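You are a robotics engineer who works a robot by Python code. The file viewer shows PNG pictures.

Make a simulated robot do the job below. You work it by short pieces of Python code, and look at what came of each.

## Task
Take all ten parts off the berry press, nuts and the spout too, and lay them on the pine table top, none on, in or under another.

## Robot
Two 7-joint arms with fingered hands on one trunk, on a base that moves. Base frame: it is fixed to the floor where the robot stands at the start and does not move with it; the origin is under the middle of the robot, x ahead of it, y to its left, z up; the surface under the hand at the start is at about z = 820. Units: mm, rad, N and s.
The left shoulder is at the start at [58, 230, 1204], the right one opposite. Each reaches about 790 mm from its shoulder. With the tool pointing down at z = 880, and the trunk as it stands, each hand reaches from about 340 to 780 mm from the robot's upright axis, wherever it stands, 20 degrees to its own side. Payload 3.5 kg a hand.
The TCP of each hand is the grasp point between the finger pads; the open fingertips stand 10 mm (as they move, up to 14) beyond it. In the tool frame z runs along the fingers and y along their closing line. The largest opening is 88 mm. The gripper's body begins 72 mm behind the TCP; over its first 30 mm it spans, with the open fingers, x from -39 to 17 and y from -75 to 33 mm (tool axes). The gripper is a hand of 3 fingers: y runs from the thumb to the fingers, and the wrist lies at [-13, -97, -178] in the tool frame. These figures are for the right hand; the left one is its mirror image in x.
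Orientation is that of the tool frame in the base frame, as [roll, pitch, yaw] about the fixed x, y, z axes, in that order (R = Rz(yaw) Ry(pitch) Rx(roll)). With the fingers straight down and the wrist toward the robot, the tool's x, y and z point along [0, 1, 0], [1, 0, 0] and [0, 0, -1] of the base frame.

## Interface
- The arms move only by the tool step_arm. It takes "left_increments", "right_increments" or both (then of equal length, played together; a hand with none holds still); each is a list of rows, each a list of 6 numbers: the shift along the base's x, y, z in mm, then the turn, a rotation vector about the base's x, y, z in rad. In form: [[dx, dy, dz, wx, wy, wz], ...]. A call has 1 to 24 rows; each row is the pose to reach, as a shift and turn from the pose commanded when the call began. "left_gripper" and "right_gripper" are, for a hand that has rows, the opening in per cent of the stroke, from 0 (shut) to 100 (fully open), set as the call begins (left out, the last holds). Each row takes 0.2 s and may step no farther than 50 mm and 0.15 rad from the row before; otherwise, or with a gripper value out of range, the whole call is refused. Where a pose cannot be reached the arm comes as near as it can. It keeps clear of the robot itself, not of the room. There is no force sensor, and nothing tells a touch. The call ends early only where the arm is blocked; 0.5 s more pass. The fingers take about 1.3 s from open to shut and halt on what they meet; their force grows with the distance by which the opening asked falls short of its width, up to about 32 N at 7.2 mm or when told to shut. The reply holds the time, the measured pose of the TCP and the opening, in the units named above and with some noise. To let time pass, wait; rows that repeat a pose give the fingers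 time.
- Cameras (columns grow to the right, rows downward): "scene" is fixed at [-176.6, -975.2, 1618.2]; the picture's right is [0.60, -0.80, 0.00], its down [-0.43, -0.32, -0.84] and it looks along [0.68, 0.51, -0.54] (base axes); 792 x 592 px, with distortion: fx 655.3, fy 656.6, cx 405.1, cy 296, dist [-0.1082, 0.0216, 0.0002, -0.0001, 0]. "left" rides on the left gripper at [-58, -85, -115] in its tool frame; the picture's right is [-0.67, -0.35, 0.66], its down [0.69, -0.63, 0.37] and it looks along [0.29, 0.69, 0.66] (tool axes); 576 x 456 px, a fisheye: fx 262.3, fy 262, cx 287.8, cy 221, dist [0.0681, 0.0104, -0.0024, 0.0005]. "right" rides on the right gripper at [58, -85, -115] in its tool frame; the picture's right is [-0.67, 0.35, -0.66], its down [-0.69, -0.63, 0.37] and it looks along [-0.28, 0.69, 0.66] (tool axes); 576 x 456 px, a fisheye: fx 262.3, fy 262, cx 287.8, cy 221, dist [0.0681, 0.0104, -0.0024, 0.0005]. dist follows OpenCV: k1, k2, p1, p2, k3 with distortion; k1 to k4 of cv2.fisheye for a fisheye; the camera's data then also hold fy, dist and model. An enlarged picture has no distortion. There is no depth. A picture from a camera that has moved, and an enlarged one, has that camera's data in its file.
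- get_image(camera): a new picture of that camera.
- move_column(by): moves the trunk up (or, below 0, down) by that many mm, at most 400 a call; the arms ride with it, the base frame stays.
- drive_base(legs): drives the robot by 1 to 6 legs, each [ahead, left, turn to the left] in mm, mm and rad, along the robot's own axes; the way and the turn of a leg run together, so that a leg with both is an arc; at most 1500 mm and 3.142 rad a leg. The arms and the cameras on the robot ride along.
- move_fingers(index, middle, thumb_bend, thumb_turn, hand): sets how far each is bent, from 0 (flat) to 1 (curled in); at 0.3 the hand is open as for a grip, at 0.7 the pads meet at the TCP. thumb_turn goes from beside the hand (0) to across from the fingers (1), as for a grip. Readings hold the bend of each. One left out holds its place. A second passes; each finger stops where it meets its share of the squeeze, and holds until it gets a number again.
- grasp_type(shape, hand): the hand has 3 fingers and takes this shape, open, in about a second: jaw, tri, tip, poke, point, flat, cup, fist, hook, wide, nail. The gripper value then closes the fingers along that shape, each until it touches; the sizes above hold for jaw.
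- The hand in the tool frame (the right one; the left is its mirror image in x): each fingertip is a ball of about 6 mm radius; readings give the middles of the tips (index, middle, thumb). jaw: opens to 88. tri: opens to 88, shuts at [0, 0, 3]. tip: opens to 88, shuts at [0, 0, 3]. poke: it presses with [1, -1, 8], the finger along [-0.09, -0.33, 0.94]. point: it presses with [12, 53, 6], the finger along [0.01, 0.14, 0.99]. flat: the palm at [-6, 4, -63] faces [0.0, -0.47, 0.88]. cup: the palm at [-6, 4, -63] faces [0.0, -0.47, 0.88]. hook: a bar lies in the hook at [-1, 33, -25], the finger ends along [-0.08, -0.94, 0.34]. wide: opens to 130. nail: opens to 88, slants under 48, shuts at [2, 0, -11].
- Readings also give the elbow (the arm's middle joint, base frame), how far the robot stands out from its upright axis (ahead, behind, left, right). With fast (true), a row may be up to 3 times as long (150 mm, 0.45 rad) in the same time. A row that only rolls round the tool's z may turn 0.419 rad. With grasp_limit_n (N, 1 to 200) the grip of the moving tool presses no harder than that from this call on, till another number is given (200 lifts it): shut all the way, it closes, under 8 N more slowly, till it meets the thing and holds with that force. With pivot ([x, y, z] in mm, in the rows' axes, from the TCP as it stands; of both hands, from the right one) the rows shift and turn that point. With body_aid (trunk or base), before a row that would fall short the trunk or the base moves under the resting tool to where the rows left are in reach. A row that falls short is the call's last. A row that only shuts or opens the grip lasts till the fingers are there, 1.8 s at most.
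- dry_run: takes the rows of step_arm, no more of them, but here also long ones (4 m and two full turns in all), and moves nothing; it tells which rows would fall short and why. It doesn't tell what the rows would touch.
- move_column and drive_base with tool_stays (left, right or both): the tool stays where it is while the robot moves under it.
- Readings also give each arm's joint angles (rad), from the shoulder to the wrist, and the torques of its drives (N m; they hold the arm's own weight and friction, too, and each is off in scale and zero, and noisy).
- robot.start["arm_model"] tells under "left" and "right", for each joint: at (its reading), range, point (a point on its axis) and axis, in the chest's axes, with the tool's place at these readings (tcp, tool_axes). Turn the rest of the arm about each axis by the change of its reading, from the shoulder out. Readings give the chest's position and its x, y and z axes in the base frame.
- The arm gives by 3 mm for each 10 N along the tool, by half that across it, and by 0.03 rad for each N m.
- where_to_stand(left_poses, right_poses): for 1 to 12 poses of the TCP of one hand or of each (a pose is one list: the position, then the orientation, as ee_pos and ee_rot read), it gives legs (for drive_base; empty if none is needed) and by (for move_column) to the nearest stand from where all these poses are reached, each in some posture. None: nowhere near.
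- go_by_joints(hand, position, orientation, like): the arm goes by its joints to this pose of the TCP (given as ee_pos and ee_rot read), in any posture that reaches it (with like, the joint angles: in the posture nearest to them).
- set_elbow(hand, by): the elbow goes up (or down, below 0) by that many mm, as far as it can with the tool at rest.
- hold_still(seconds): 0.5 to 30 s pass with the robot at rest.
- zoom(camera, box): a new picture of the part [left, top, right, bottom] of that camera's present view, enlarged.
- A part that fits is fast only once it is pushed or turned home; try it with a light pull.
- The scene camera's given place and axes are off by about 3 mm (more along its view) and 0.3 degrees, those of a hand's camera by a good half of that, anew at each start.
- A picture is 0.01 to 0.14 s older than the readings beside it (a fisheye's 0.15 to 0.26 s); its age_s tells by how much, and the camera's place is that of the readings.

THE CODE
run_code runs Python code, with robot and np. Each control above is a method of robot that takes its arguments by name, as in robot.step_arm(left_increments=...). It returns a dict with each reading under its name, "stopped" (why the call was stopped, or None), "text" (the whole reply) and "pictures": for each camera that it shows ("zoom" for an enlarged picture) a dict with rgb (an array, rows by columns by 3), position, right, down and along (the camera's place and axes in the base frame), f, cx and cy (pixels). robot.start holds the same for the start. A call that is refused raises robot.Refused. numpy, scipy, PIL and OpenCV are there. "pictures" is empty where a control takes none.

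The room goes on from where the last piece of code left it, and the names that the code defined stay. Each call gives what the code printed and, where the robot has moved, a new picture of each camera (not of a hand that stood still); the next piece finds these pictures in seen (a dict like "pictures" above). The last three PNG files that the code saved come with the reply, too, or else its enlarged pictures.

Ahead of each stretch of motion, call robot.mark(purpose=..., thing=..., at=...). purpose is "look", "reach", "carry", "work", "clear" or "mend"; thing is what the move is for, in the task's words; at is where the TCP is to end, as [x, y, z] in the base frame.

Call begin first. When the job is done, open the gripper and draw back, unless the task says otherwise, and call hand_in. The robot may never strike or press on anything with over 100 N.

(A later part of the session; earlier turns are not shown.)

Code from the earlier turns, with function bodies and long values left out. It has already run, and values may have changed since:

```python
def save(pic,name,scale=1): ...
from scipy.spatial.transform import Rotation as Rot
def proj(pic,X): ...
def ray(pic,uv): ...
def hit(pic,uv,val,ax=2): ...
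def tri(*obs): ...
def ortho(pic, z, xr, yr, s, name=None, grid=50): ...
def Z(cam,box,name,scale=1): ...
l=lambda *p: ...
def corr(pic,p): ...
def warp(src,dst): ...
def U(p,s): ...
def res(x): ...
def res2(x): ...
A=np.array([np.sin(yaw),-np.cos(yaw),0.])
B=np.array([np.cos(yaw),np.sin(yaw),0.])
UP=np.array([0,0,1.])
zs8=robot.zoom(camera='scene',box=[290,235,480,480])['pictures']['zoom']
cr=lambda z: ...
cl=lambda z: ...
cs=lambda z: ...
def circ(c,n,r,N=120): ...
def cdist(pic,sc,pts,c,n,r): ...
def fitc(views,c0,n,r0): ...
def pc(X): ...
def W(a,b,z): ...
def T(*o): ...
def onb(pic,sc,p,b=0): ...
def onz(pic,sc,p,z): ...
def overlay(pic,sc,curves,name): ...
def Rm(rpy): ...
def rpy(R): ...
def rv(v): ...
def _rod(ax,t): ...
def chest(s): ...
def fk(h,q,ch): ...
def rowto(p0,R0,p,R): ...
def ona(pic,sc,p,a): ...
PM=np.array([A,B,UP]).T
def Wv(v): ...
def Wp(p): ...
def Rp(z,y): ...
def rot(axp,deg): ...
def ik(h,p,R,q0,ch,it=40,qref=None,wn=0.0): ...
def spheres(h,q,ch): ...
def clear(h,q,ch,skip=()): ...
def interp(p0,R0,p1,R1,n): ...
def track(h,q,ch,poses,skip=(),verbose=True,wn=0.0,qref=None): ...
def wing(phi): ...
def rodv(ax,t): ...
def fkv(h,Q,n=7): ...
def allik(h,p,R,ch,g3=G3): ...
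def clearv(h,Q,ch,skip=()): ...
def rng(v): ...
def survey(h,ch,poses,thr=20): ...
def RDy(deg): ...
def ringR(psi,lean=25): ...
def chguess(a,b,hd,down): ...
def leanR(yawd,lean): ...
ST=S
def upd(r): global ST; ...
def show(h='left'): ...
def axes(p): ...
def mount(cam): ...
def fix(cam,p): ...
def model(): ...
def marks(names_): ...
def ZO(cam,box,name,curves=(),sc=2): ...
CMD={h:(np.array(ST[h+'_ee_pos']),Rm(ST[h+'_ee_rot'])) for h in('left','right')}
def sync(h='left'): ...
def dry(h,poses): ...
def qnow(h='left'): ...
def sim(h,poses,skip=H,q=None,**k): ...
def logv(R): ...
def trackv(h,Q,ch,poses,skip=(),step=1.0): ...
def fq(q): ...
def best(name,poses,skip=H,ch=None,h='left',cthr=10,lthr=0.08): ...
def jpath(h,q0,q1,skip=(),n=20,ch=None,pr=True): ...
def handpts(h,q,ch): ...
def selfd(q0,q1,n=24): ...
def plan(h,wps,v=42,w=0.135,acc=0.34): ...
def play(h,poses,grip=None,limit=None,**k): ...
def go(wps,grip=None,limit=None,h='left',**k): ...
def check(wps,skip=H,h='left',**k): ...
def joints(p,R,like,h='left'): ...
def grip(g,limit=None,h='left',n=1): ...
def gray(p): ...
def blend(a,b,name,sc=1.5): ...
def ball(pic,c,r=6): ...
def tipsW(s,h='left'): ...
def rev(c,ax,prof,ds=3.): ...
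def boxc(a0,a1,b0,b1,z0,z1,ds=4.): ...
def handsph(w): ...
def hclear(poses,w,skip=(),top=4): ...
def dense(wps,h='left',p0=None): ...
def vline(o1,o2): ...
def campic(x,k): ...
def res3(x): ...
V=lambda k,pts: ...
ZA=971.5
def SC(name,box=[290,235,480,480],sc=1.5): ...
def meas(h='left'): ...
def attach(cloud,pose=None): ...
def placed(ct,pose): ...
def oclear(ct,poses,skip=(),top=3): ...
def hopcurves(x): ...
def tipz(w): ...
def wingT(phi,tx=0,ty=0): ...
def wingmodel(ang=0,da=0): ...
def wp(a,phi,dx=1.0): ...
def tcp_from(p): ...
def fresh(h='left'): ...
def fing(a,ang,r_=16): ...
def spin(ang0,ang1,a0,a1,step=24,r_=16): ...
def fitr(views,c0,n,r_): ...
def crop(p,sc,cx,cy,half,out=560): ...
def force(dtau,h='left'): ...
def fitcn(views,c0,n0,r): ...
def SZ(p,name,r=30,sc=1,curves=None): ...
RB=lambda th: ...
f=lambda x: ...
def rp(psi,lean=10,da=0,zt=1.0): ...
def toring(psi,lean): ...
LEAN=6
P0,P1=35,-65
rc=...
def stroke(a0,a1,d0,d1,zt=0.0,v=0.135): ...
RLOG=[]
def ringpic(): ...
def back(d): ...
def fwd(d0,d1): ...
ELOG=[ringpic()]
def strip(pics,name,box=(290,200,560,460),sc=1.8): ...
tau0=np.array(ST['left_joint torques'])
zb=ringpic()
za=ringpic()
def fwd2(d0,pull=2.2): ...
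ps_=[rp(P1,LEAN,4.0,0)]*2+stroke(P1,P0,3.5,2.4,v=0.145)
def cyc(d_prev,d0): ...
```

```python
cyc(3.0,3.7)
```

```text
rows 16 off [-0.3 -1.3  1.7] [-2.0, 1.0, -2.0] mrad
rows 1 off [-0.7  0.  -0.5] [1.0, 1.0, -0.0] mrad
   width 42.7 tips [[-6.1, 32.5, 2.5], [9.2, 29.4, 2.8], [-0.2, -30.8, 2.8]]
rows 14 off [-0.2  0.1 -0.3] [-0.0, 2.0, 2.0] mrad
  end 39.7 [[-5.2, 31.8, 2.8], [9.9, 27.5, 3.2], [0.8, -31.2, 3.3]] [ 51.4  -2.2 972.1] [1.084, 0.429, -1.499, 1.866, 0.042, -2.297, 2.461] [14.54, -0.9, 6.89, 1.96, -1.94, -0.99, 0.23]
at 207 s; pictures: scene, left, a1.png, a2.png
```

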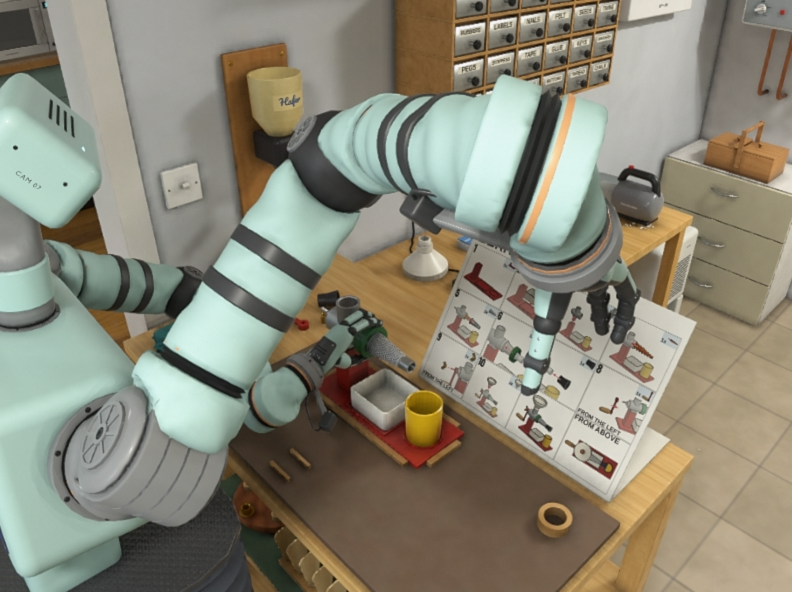

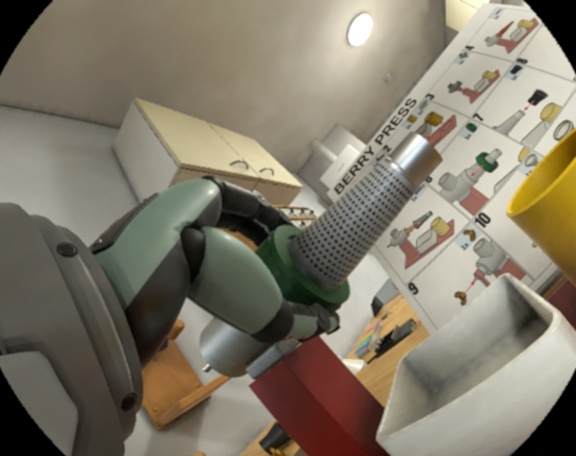

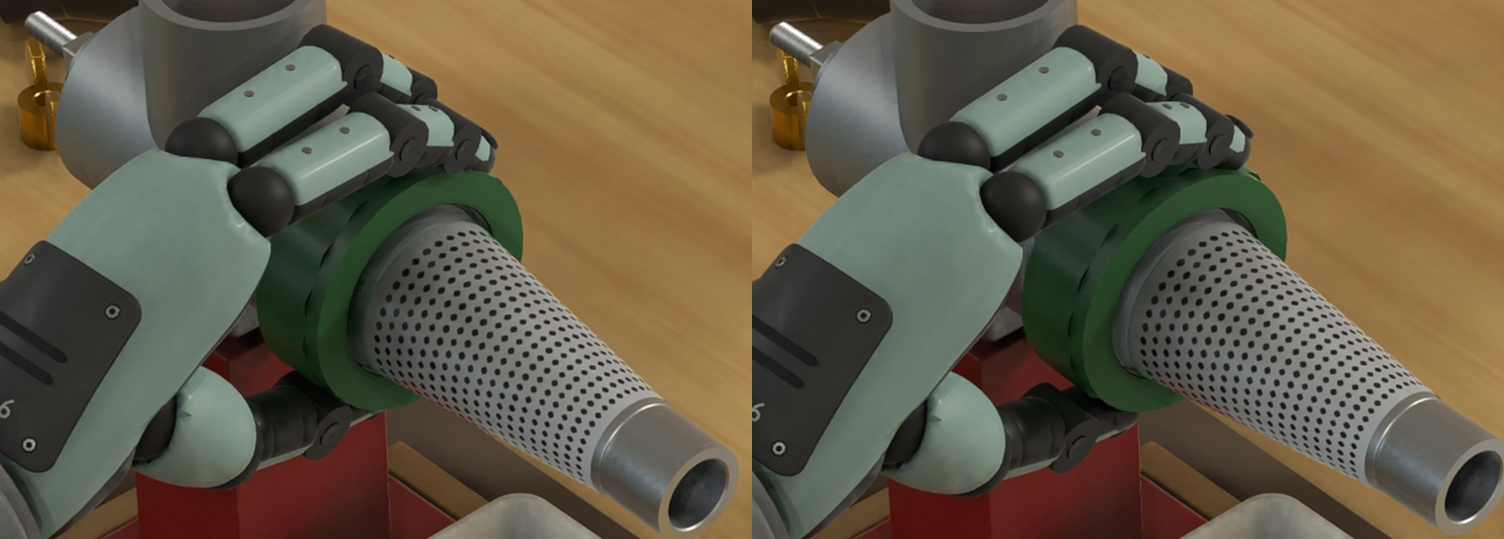

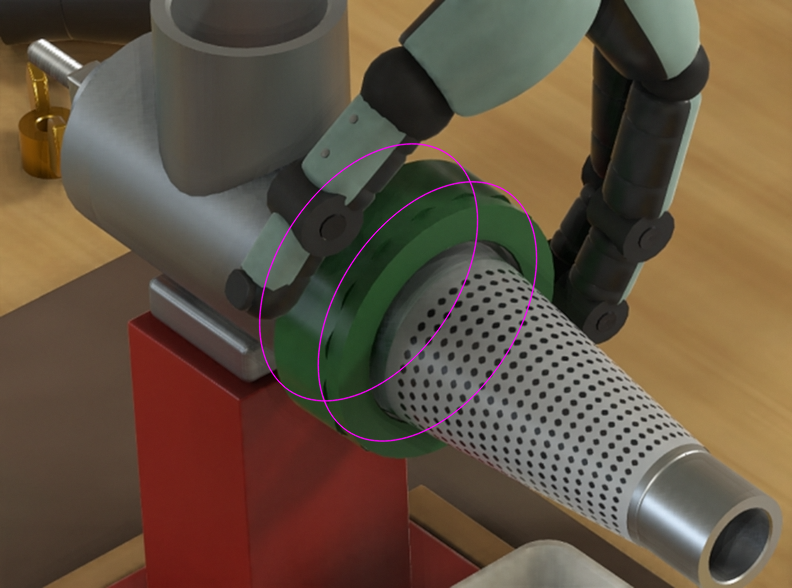

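```python
go([rp(P1,LEAN,3.7+2.75+2.5,0)+(0.05,)]); show(); print(pc(fresh()[0]))
ELOG.append(ringpic()); strip(ELOG[-2:],'a1.png',(0,20,792,588),0.95)
z3=fix('left',Z('left',[210,190,380,400],'a3.png',1.4))
```

```text
rows 2 off [-3.2 -0.3  0.2] [1.0, 2.0, 2.0] mrad
t 207.6 left tcp [ 52.2   0.1 971.6] z [-0.107, 0.902, -0.419] y [0.001, 0.422, 0.907] w 39.7
   q [1.084, 0.424, -1.501, 1.857, 0.04, -2.295, 2.461] elbow [-220.2 -190.9 1020. ] tips [[-5.2, 31.8, 2.8], [9.9, 27.5, 3.2], [0.8, -31.2, 3.3]] tau [14.9, -1.72, 7.2, 1.96, -1.83, -0.72, 0.27]
[ 53.4  -1.5 973. ]
at 208 s; pictures: scene, a1.png, a3.png
```

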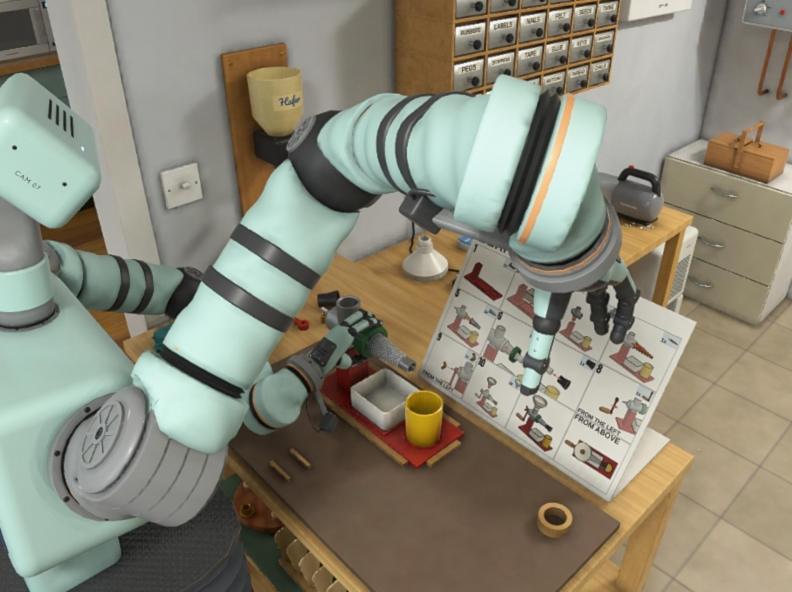

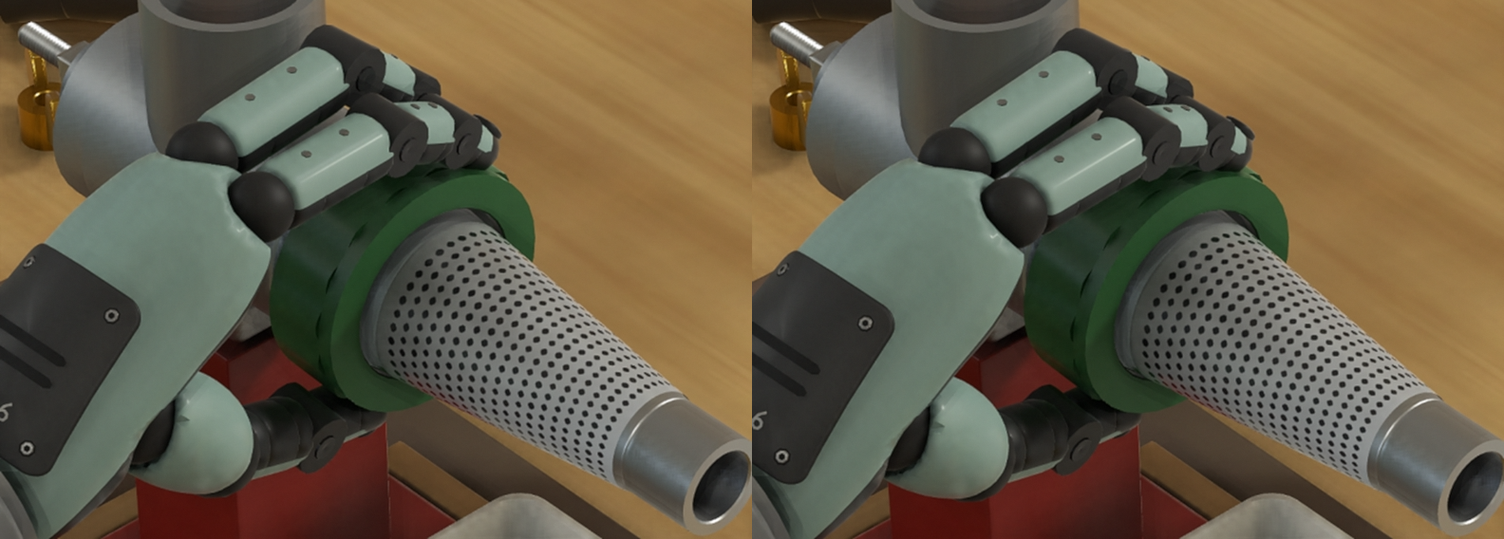

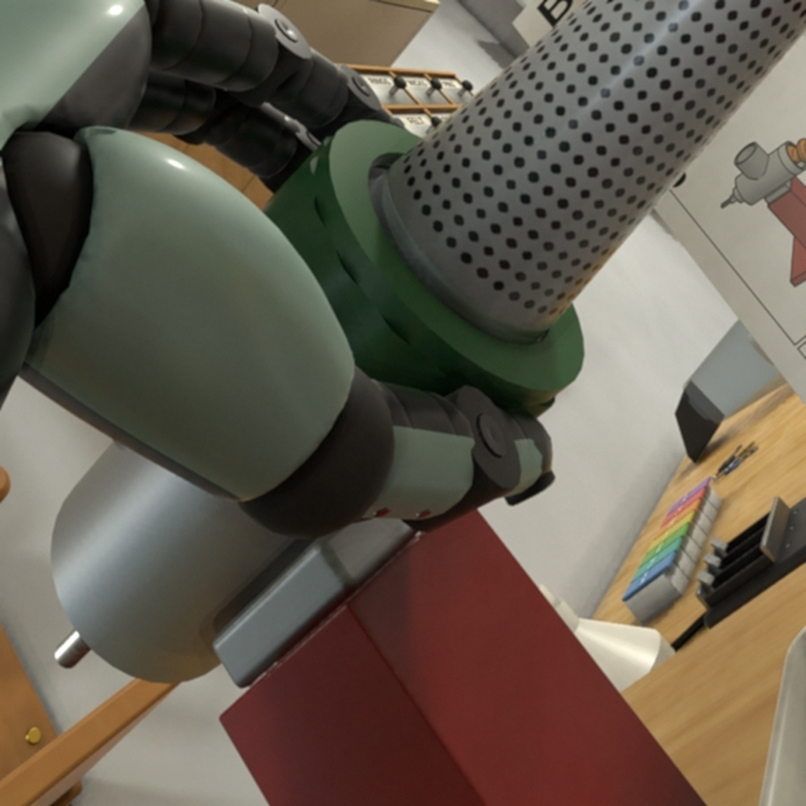

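```python
cyc(4.7,4.3)
```

```text
rows 16 off [0.1 0.9 0.2] [-6.0, 2.0, -1.0] mrad
rows 1 off [ 0.6  1.3 -0.3] [-3.0, 0.0, 0.0] mrad
   width 30.7 tips [[-4.4, 25.0, 2.6], [8.8, 26.7, 4.2], [-1.8, -18.7, 2.4]]
rows 14 off [-0.2  2.9 -3.3] [2.0, 1.0, -9.0] mrad
  end 17.0 [[-3.5, 7.3, -0.4], [8.8, 14.3, 3.2], [-2.7, -4.8, -2.5]] [ 52.2   2.6 969.6] [1.108, 0.433, -1.531, 1.862, 0.072, -2.316, 2.506] [17.58, -1.61, 9.59, 4.38, -3.94, -2.86, 0.28]
at 217 s; pictures: scene, left, a1.png, a2.png
```

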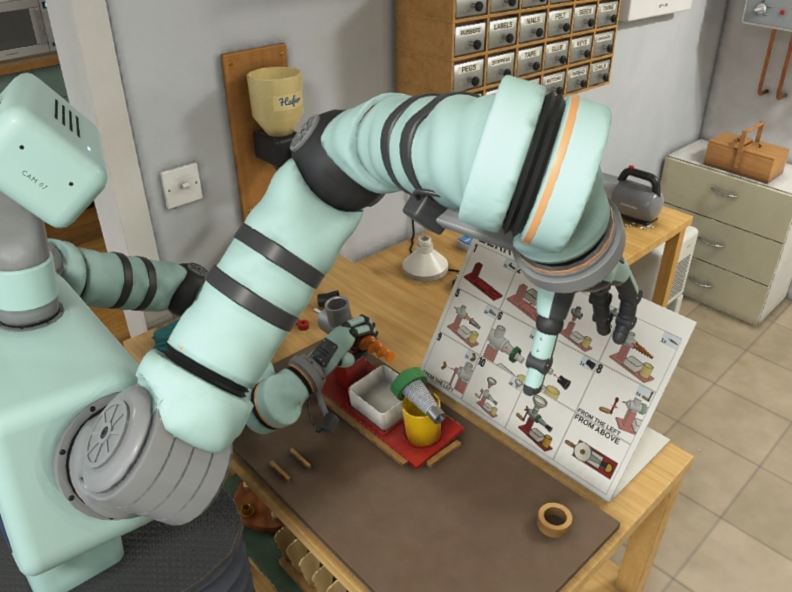

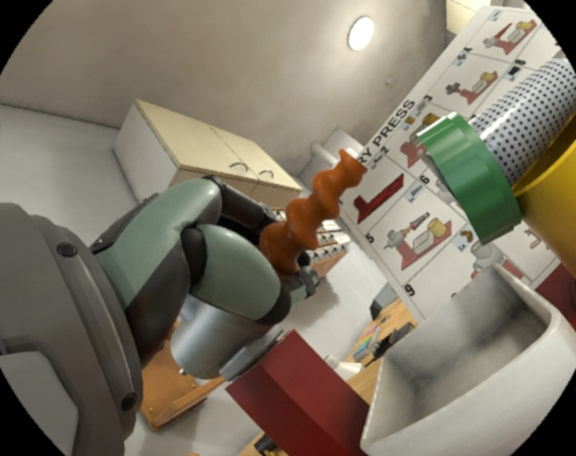

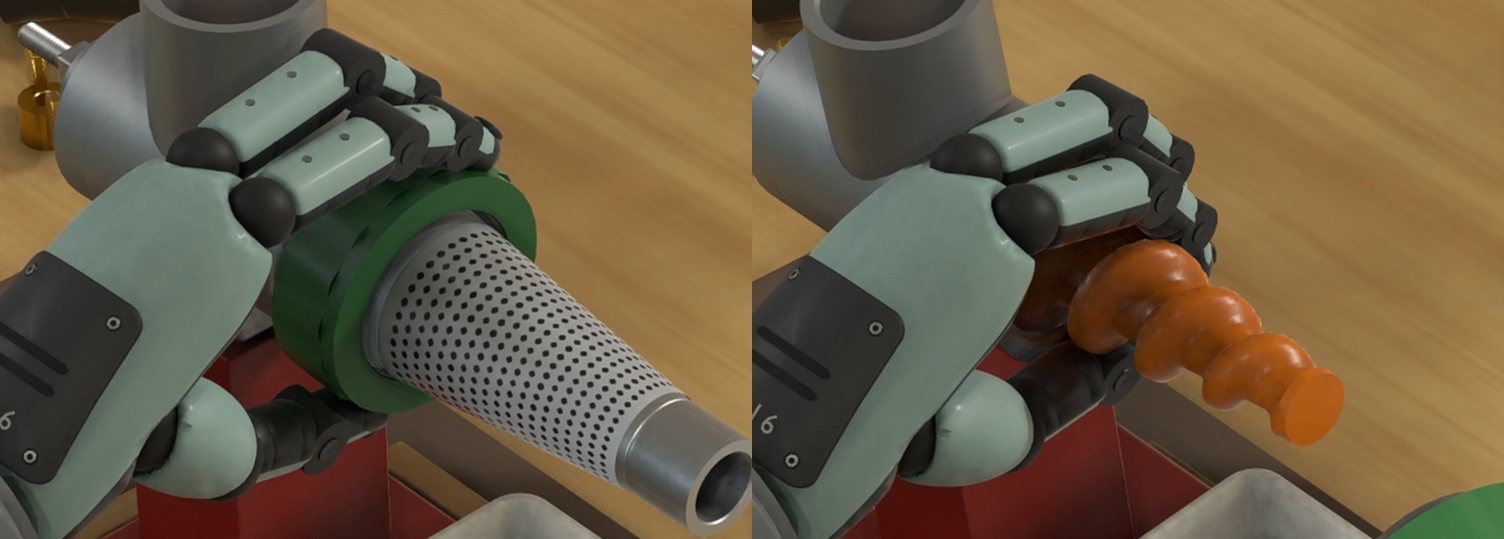

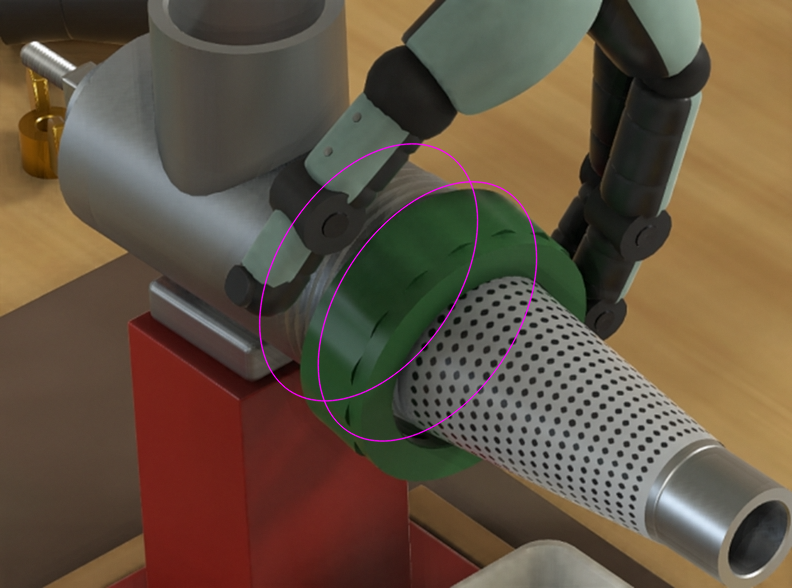

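```python
show(); print([pc(t) for t in tipsW(ST)])
zsA=fix('scene',SC('a1.png',[290,270,490,480],1.5))
zsB=SZ(W(165,-10,925),'a2.png',38,1.4)
zlA=fix('left',Z('left',[340,40,576,330],'a3.png',1.6))
```

```text
t 217.0 left tcp [ 53.4   3.4 968.1] z [-0.097, 0.903, -0.418] y [0.005, 0.421, 0.907] w 17.0
   q [1.108, 0.433, -1.531, 1.862, 0.072, -2.316, 2.506] elbow [-221.9 -183.8 1023.3] tips [[-3.5, 7.3, -0.4], [8.8, 14.3, 3.2], [-2.7, -4.8, -2.5]] tau [17.58, -1.61, 9.59, 4.38, -3.94, -2.86, 0.28]
[array([ 56.9,   6.4, 974.7]), array([ 44.4,  11.5, 980.1]), array([ 56.3,  -0.7, 964.7])]
at 217 s; pictures: a1.png, a2.png, a3.png
```

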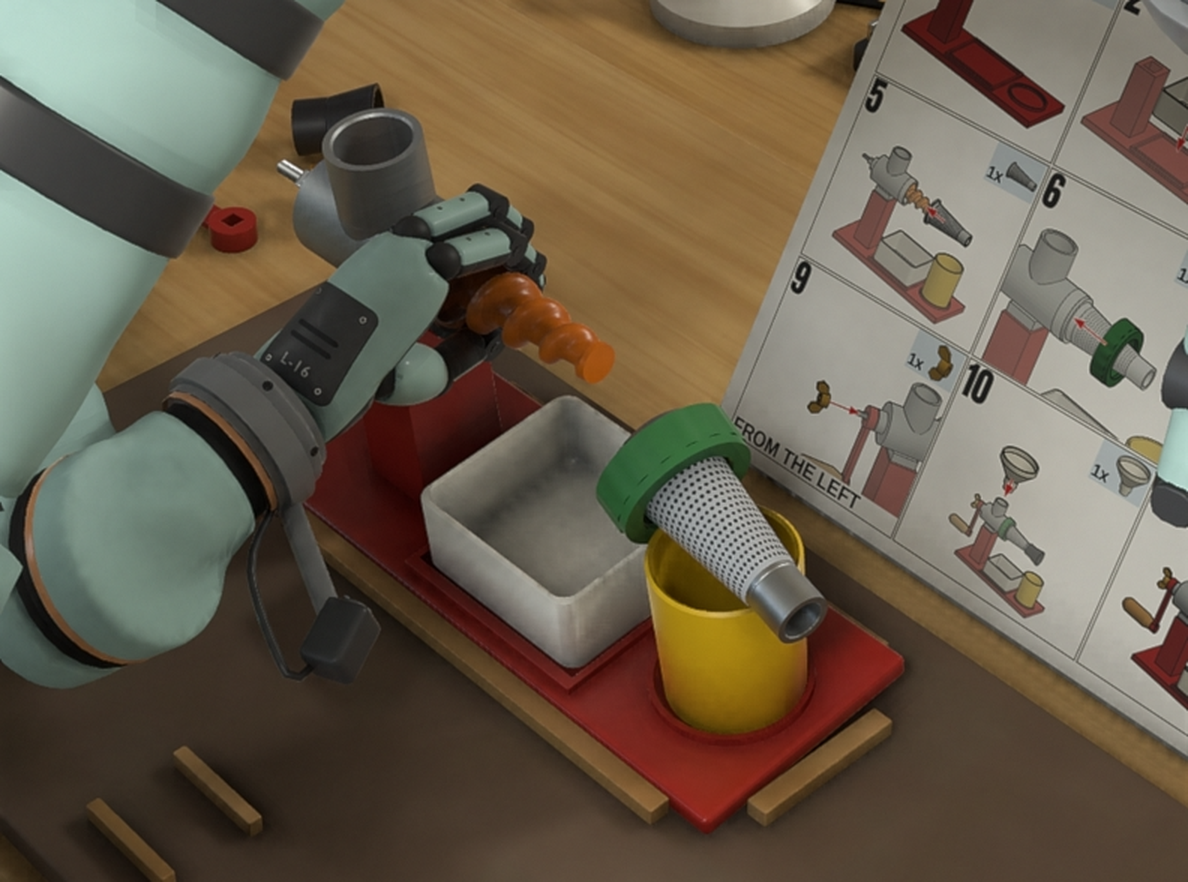

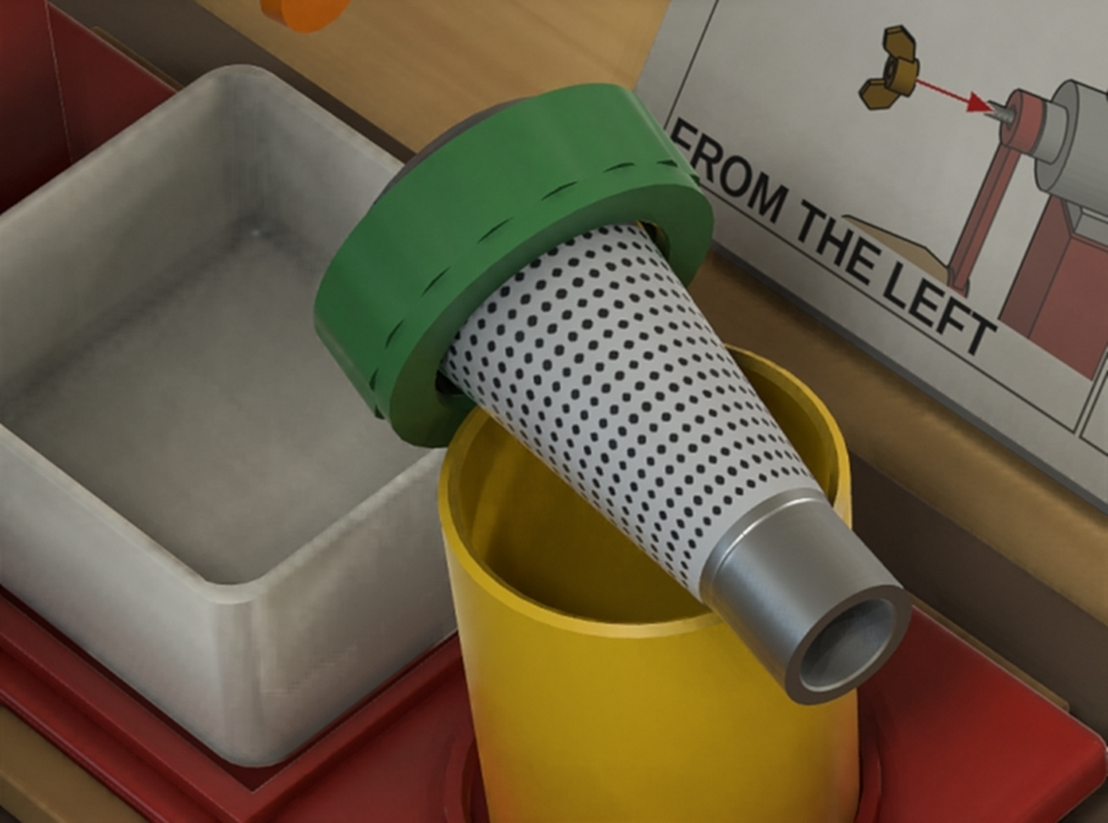

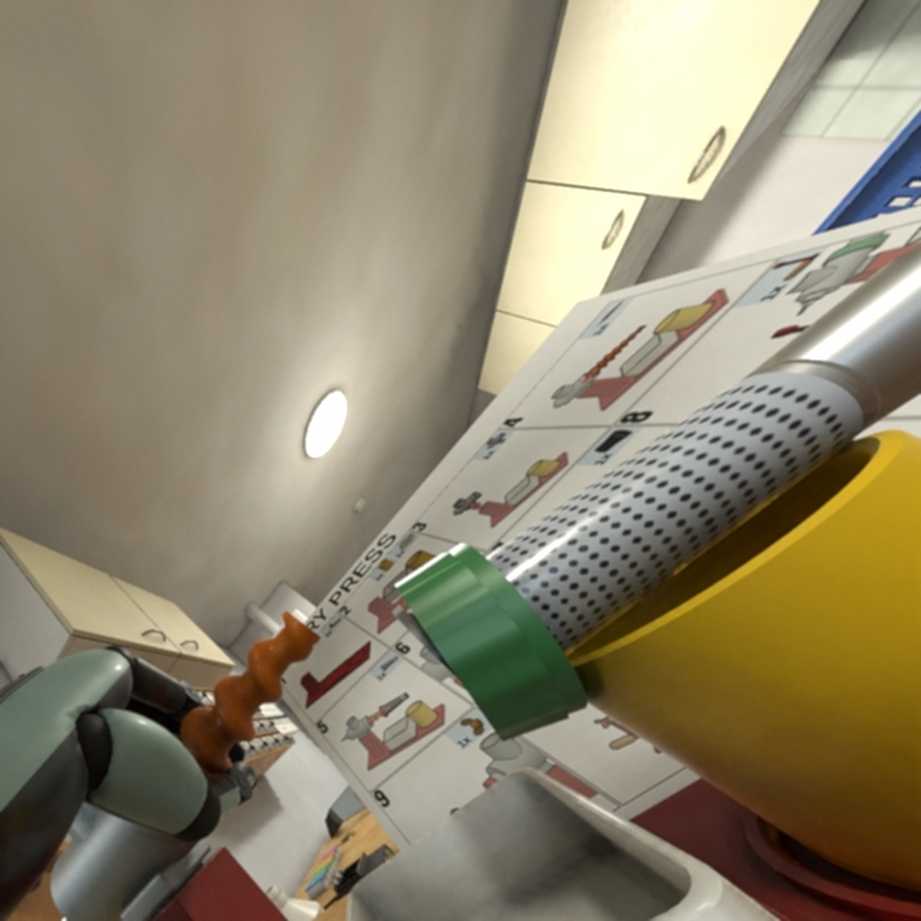

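```python
zsO=fix('scene',zs8)
def tiltP(a,b,z,th,db=0,piv=(-53,835)):
    v=np.array([0,b-piv[0],z-piv[1]]); v=Rot.from_rotvec([np.radians(th),0,0]).apply(v); return W(a,piv[0]+v[1]+db,piv[1]+v[2])
def tcirc(a,b,z,n,r_,th,db=0):
    n2=PM@Rot.from_rotvec([np.radians(th),0,0]).apply(n); return circ(tiltP(a,b,z,th,db),n2,r_)
def tmodel(th,db=0):
    C=[tcirc(0,0,1021,[0,0,1],19.8,th,db),tcirc(179.5,0,916,[0,0,1],29.7,th,db),tcirc(-77,0,ZA,[1,0,0],3,th,db),tcirc(121,0,ZA,[1,0,0],9,th,db)]
    C.append([tiltP(a,b,845,th,db) for a,b in ((-48,-53),(220,-53),(220,53),(-48,53),(-48,-53))])
    C.append([tiltP(a,b,886,th,db) for a,b in ((43,-40),(134,-40),(134,40),(43,40),(43,-40))])
    return C
overlay(zsA,1.5,tmodel(5),'a1.png'); overlay(zsO,1.3,tmodel(0),'a2.png')
zl=fix('left',ZO('left',[160,130,480,450],'a3.png',tmodel(5),1.8))
```

```text
at 217 s; pictures: a1.png, a2.png, a3.png
```

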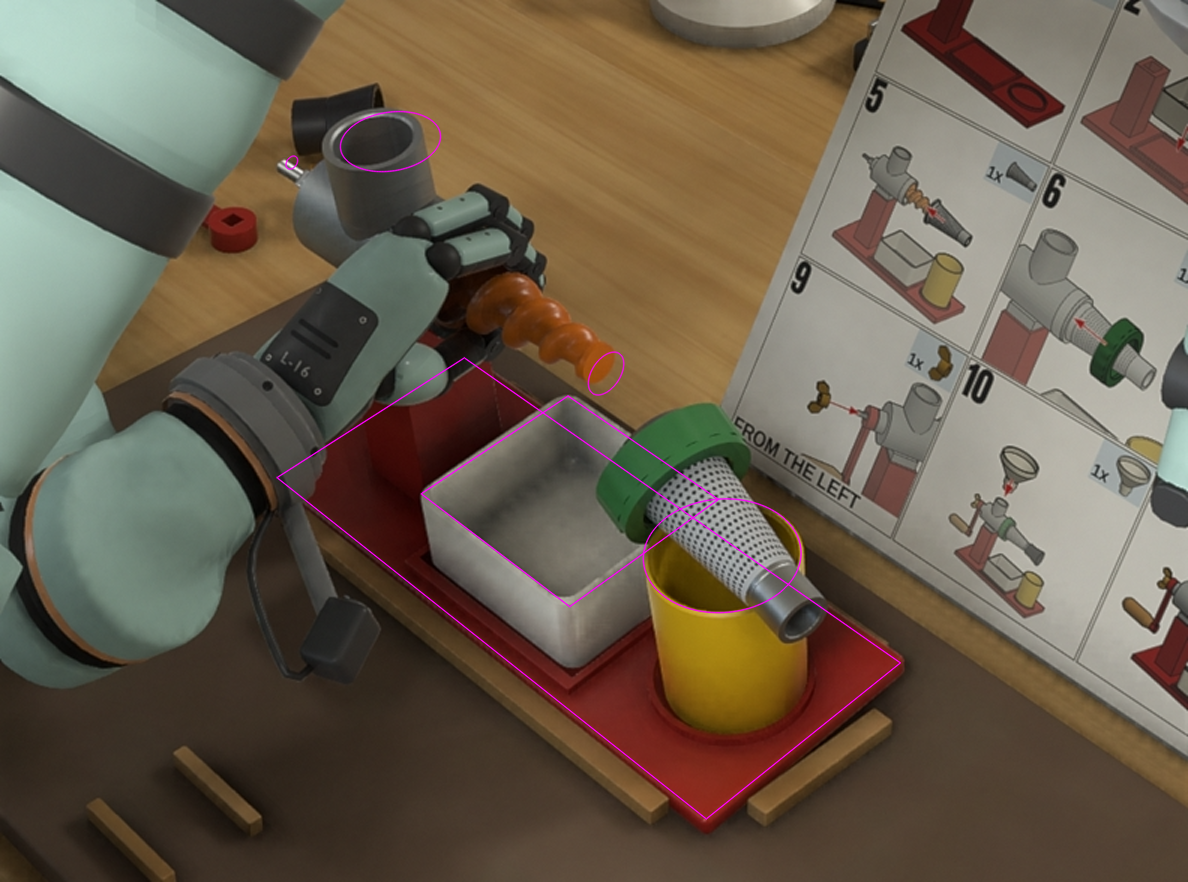

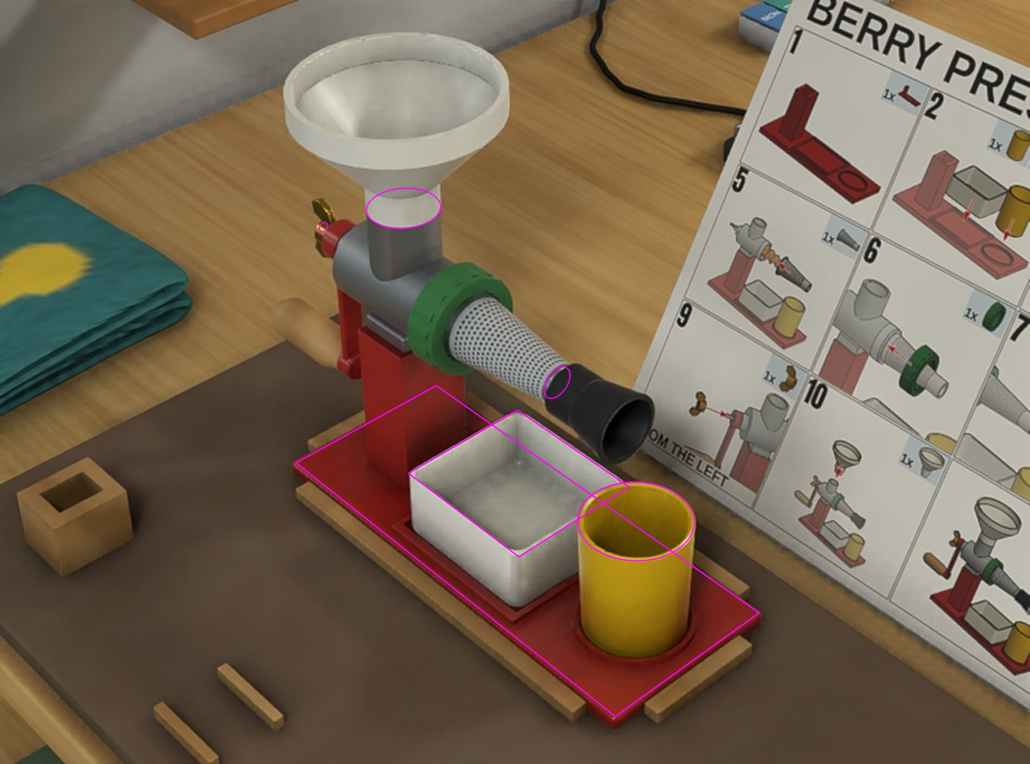

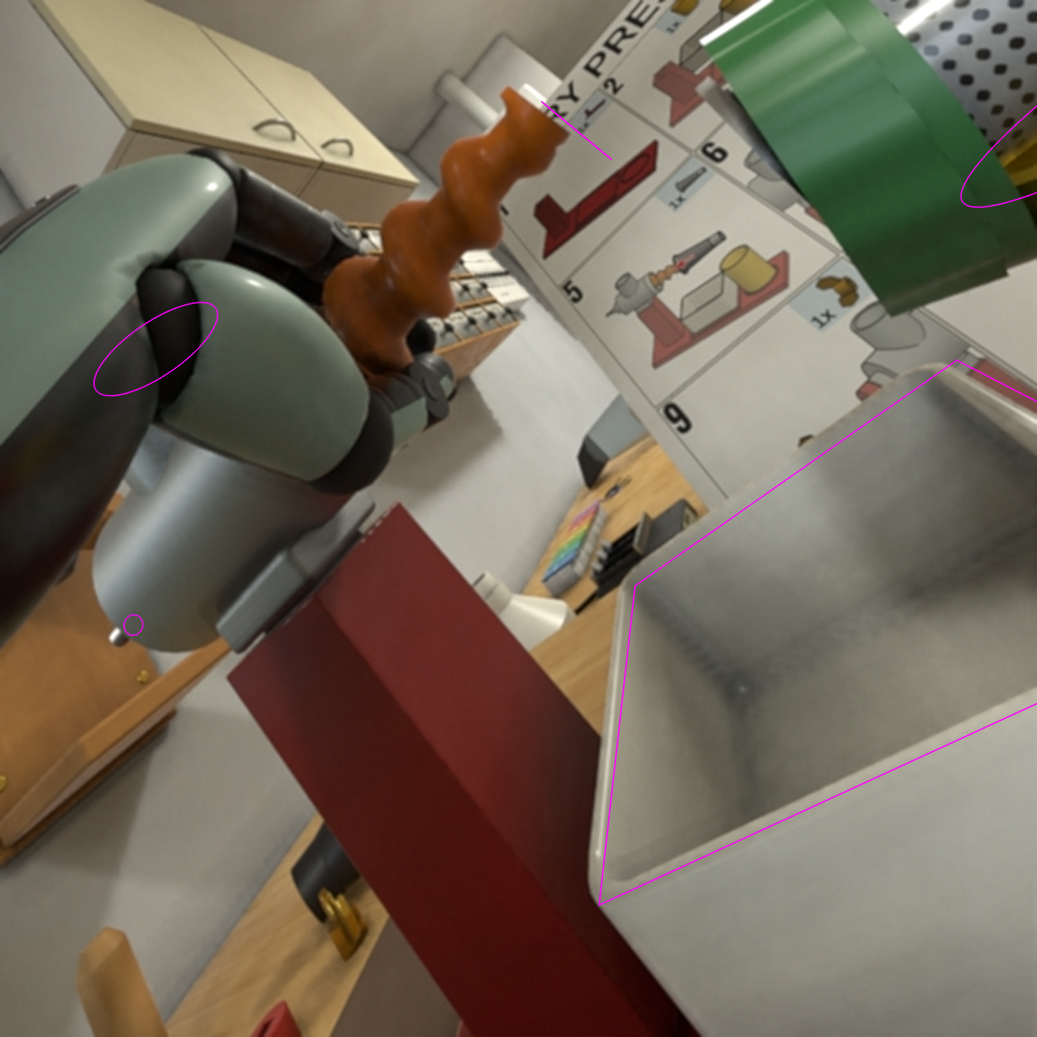

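```python
def about(pose,th):
    Rw=PM@Rot.from_rotvec([np.radians(th),0,0]).as_matrix()@PM.T; c=W(0,-53,835); return (c+Rw@(pose[0]-c),Rw@pose[1])
p0=CMD['left']; u=(1-np.cos(np.linspace(0,np.pi,11)[1:]))/2
ps_=[about(p0,-5.0*t) for t in u]; print(pc(ps_[-1][0]))
robot.mark(purpose='mend',thing='berry press',at=ps_[-1][0].tolist())
play('left',ps_); show(); print(pc(fresh()[0]))
zsA=fix('scene',robot.zoom(camera='scene',box=[290,270,490,480])['pictures']['zoom']); overlay(zsA,1.5,tmodel(0),'a1.png')
zl=fix('left',ZO('left',[160,130,480,450],'a3.png',tmodel(0),1.8))
```

```text
[ 53.5  12.1 966.3]
rows 10 off [-1.8  2.7 -3.5] [-3.0, 0.0, -2.0] mrad
t 219.5 left tcp [ 51.8  14.8 962.8] z [-0.103, 0.86, -0.5] y [0.001, 0.503, 0.865] w 17.0
   q [1.122, 0.443, -1.492, 1.859, 0.143, -2.248, 2.457] elbow [-222.2 -181.6 1027.7] tips [[-3.5, 7.3, -0.4], [8.8, 14.3, 3.2], [-3.4, -5.4, -1.6]] tau [19.0, -0.4, 9.98, 4.3, -3.86, -2.68, 0.22]
[ 53.2  14.2 962.6]
at 219 s; pictures: scene, left, a1.png, a3.png
```

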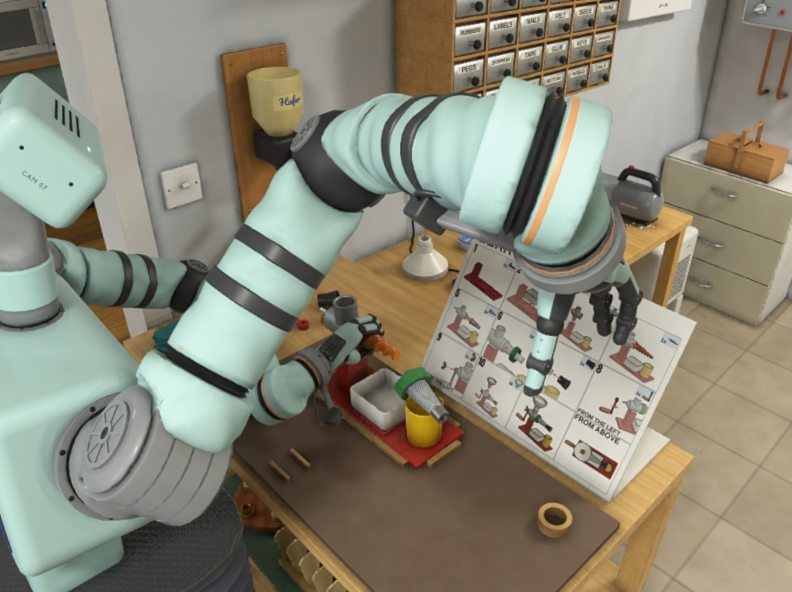

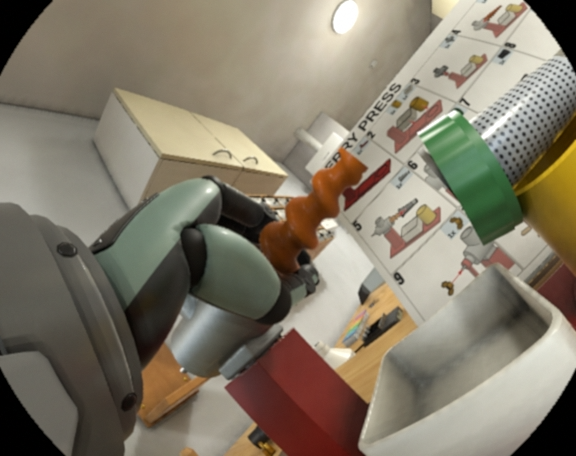

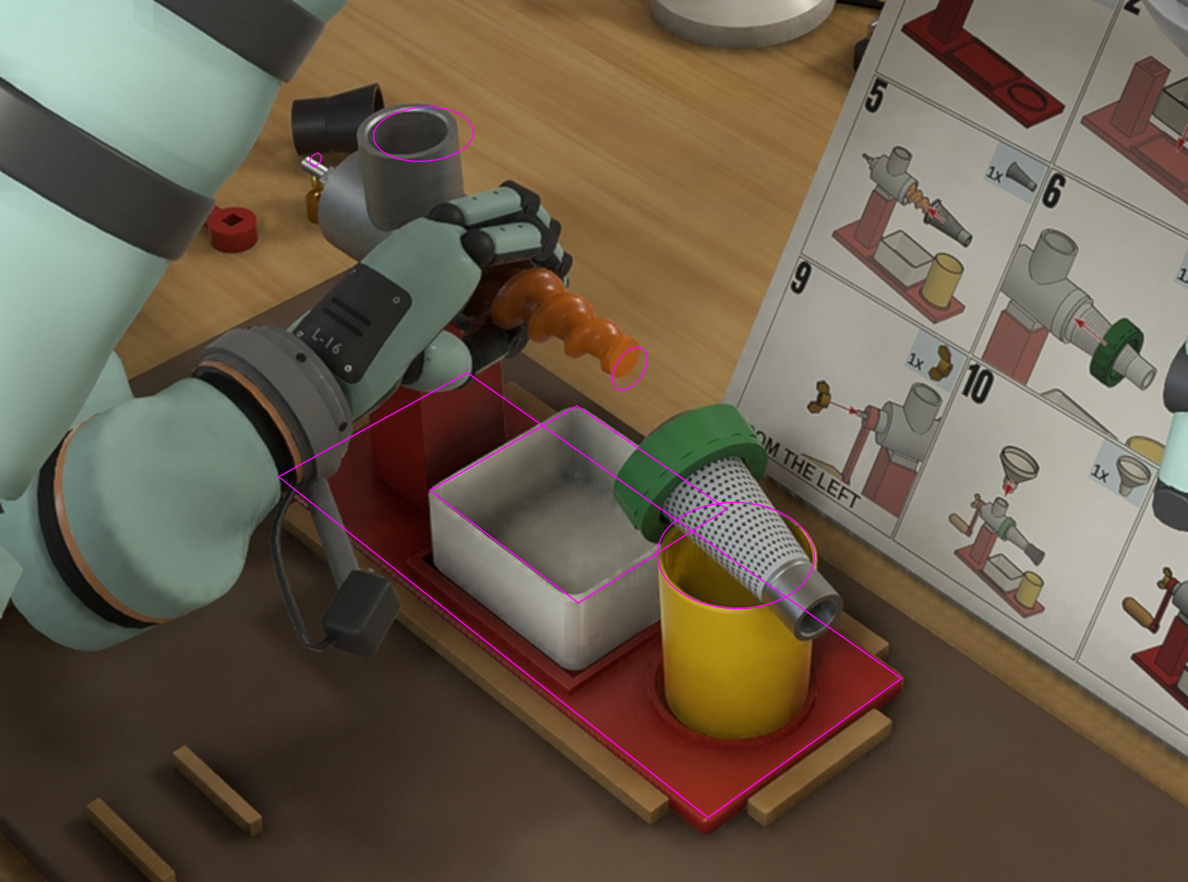

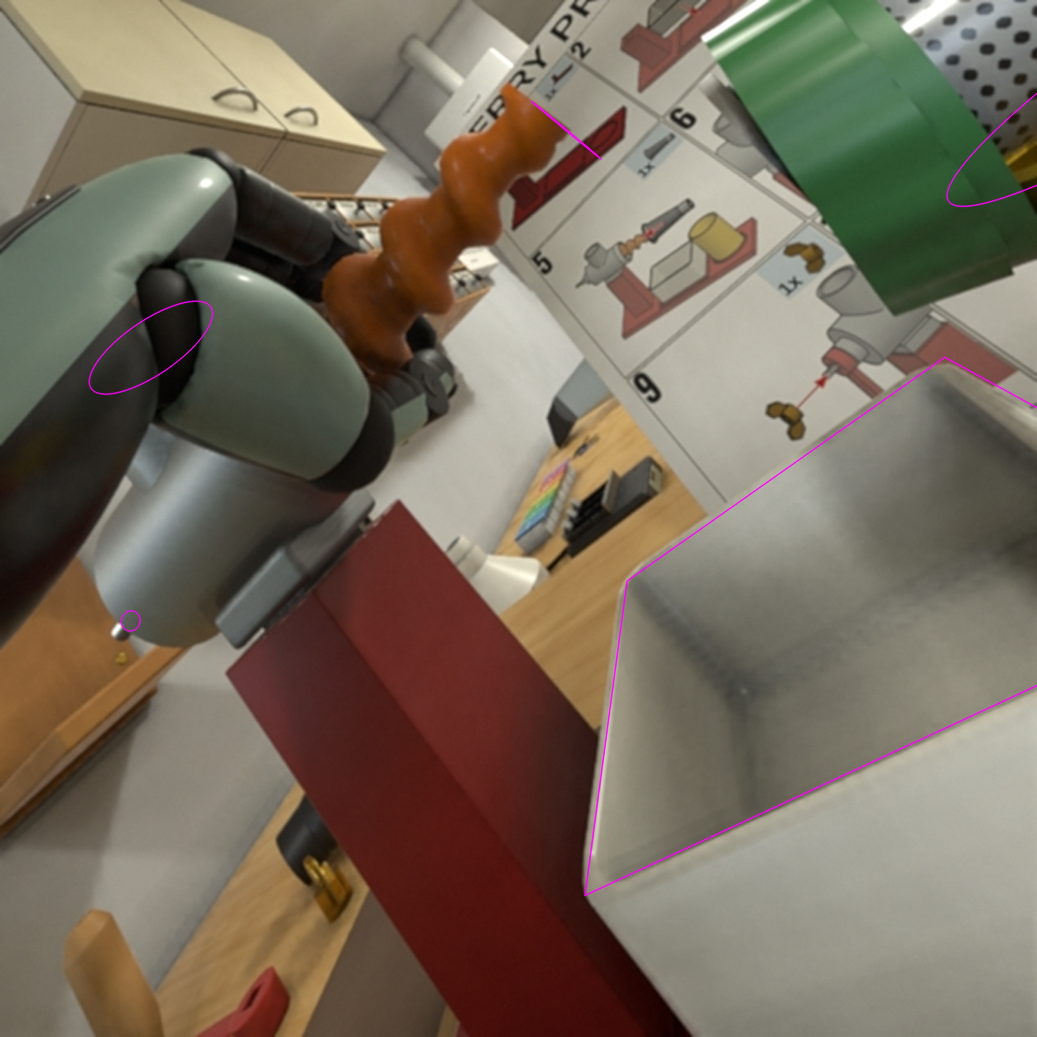

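```python
p,R=CMD['left']; u=(1-np.cos(np.linspace(0,np.pi,7)[1:]))/2
play('left',[(p+t*(-0.5*A+4*B-5.5*UP),R) for t in u]); show(); print(pc(fresh()[0]))
zsA=fix('scene',robot.zoom(camera='scene',box=[290,270,490,480])['pictures']['zoom']); overlay(zsA,1.5,tmodel(0),'a1.png')
zl=fix('left',ZO('left',[160,130,480,450],'a3.png',tmodel(0),1.8))
```

```text
rows 6 off [-0.3  0.6 -2.6] [3.0, -1.0, -0.0] mrad
t 220.8 left tcp [ 52.7  16.7 958.2] z [-0.104, 0.863, -0.495] y [-0.001, 0.497, 0.868] w 17.0
   q [1.124, 0.44, -1.497, 1.838, 0.131, -2.232, 2.463] elbow [-225.9 -183.9 1032.6] tips [[-4.2, 7.7, -1.1], [8.8, 14.3, 3.2], [-2.6, -2.8, -1.9]] tau [14.57, -0.9, 7.52, 2.89, -2.14, -1.39, 0.2]
[ 52.   16.2 961.3]
at 221 s; pictures: scene, a1.png, a3.png
```

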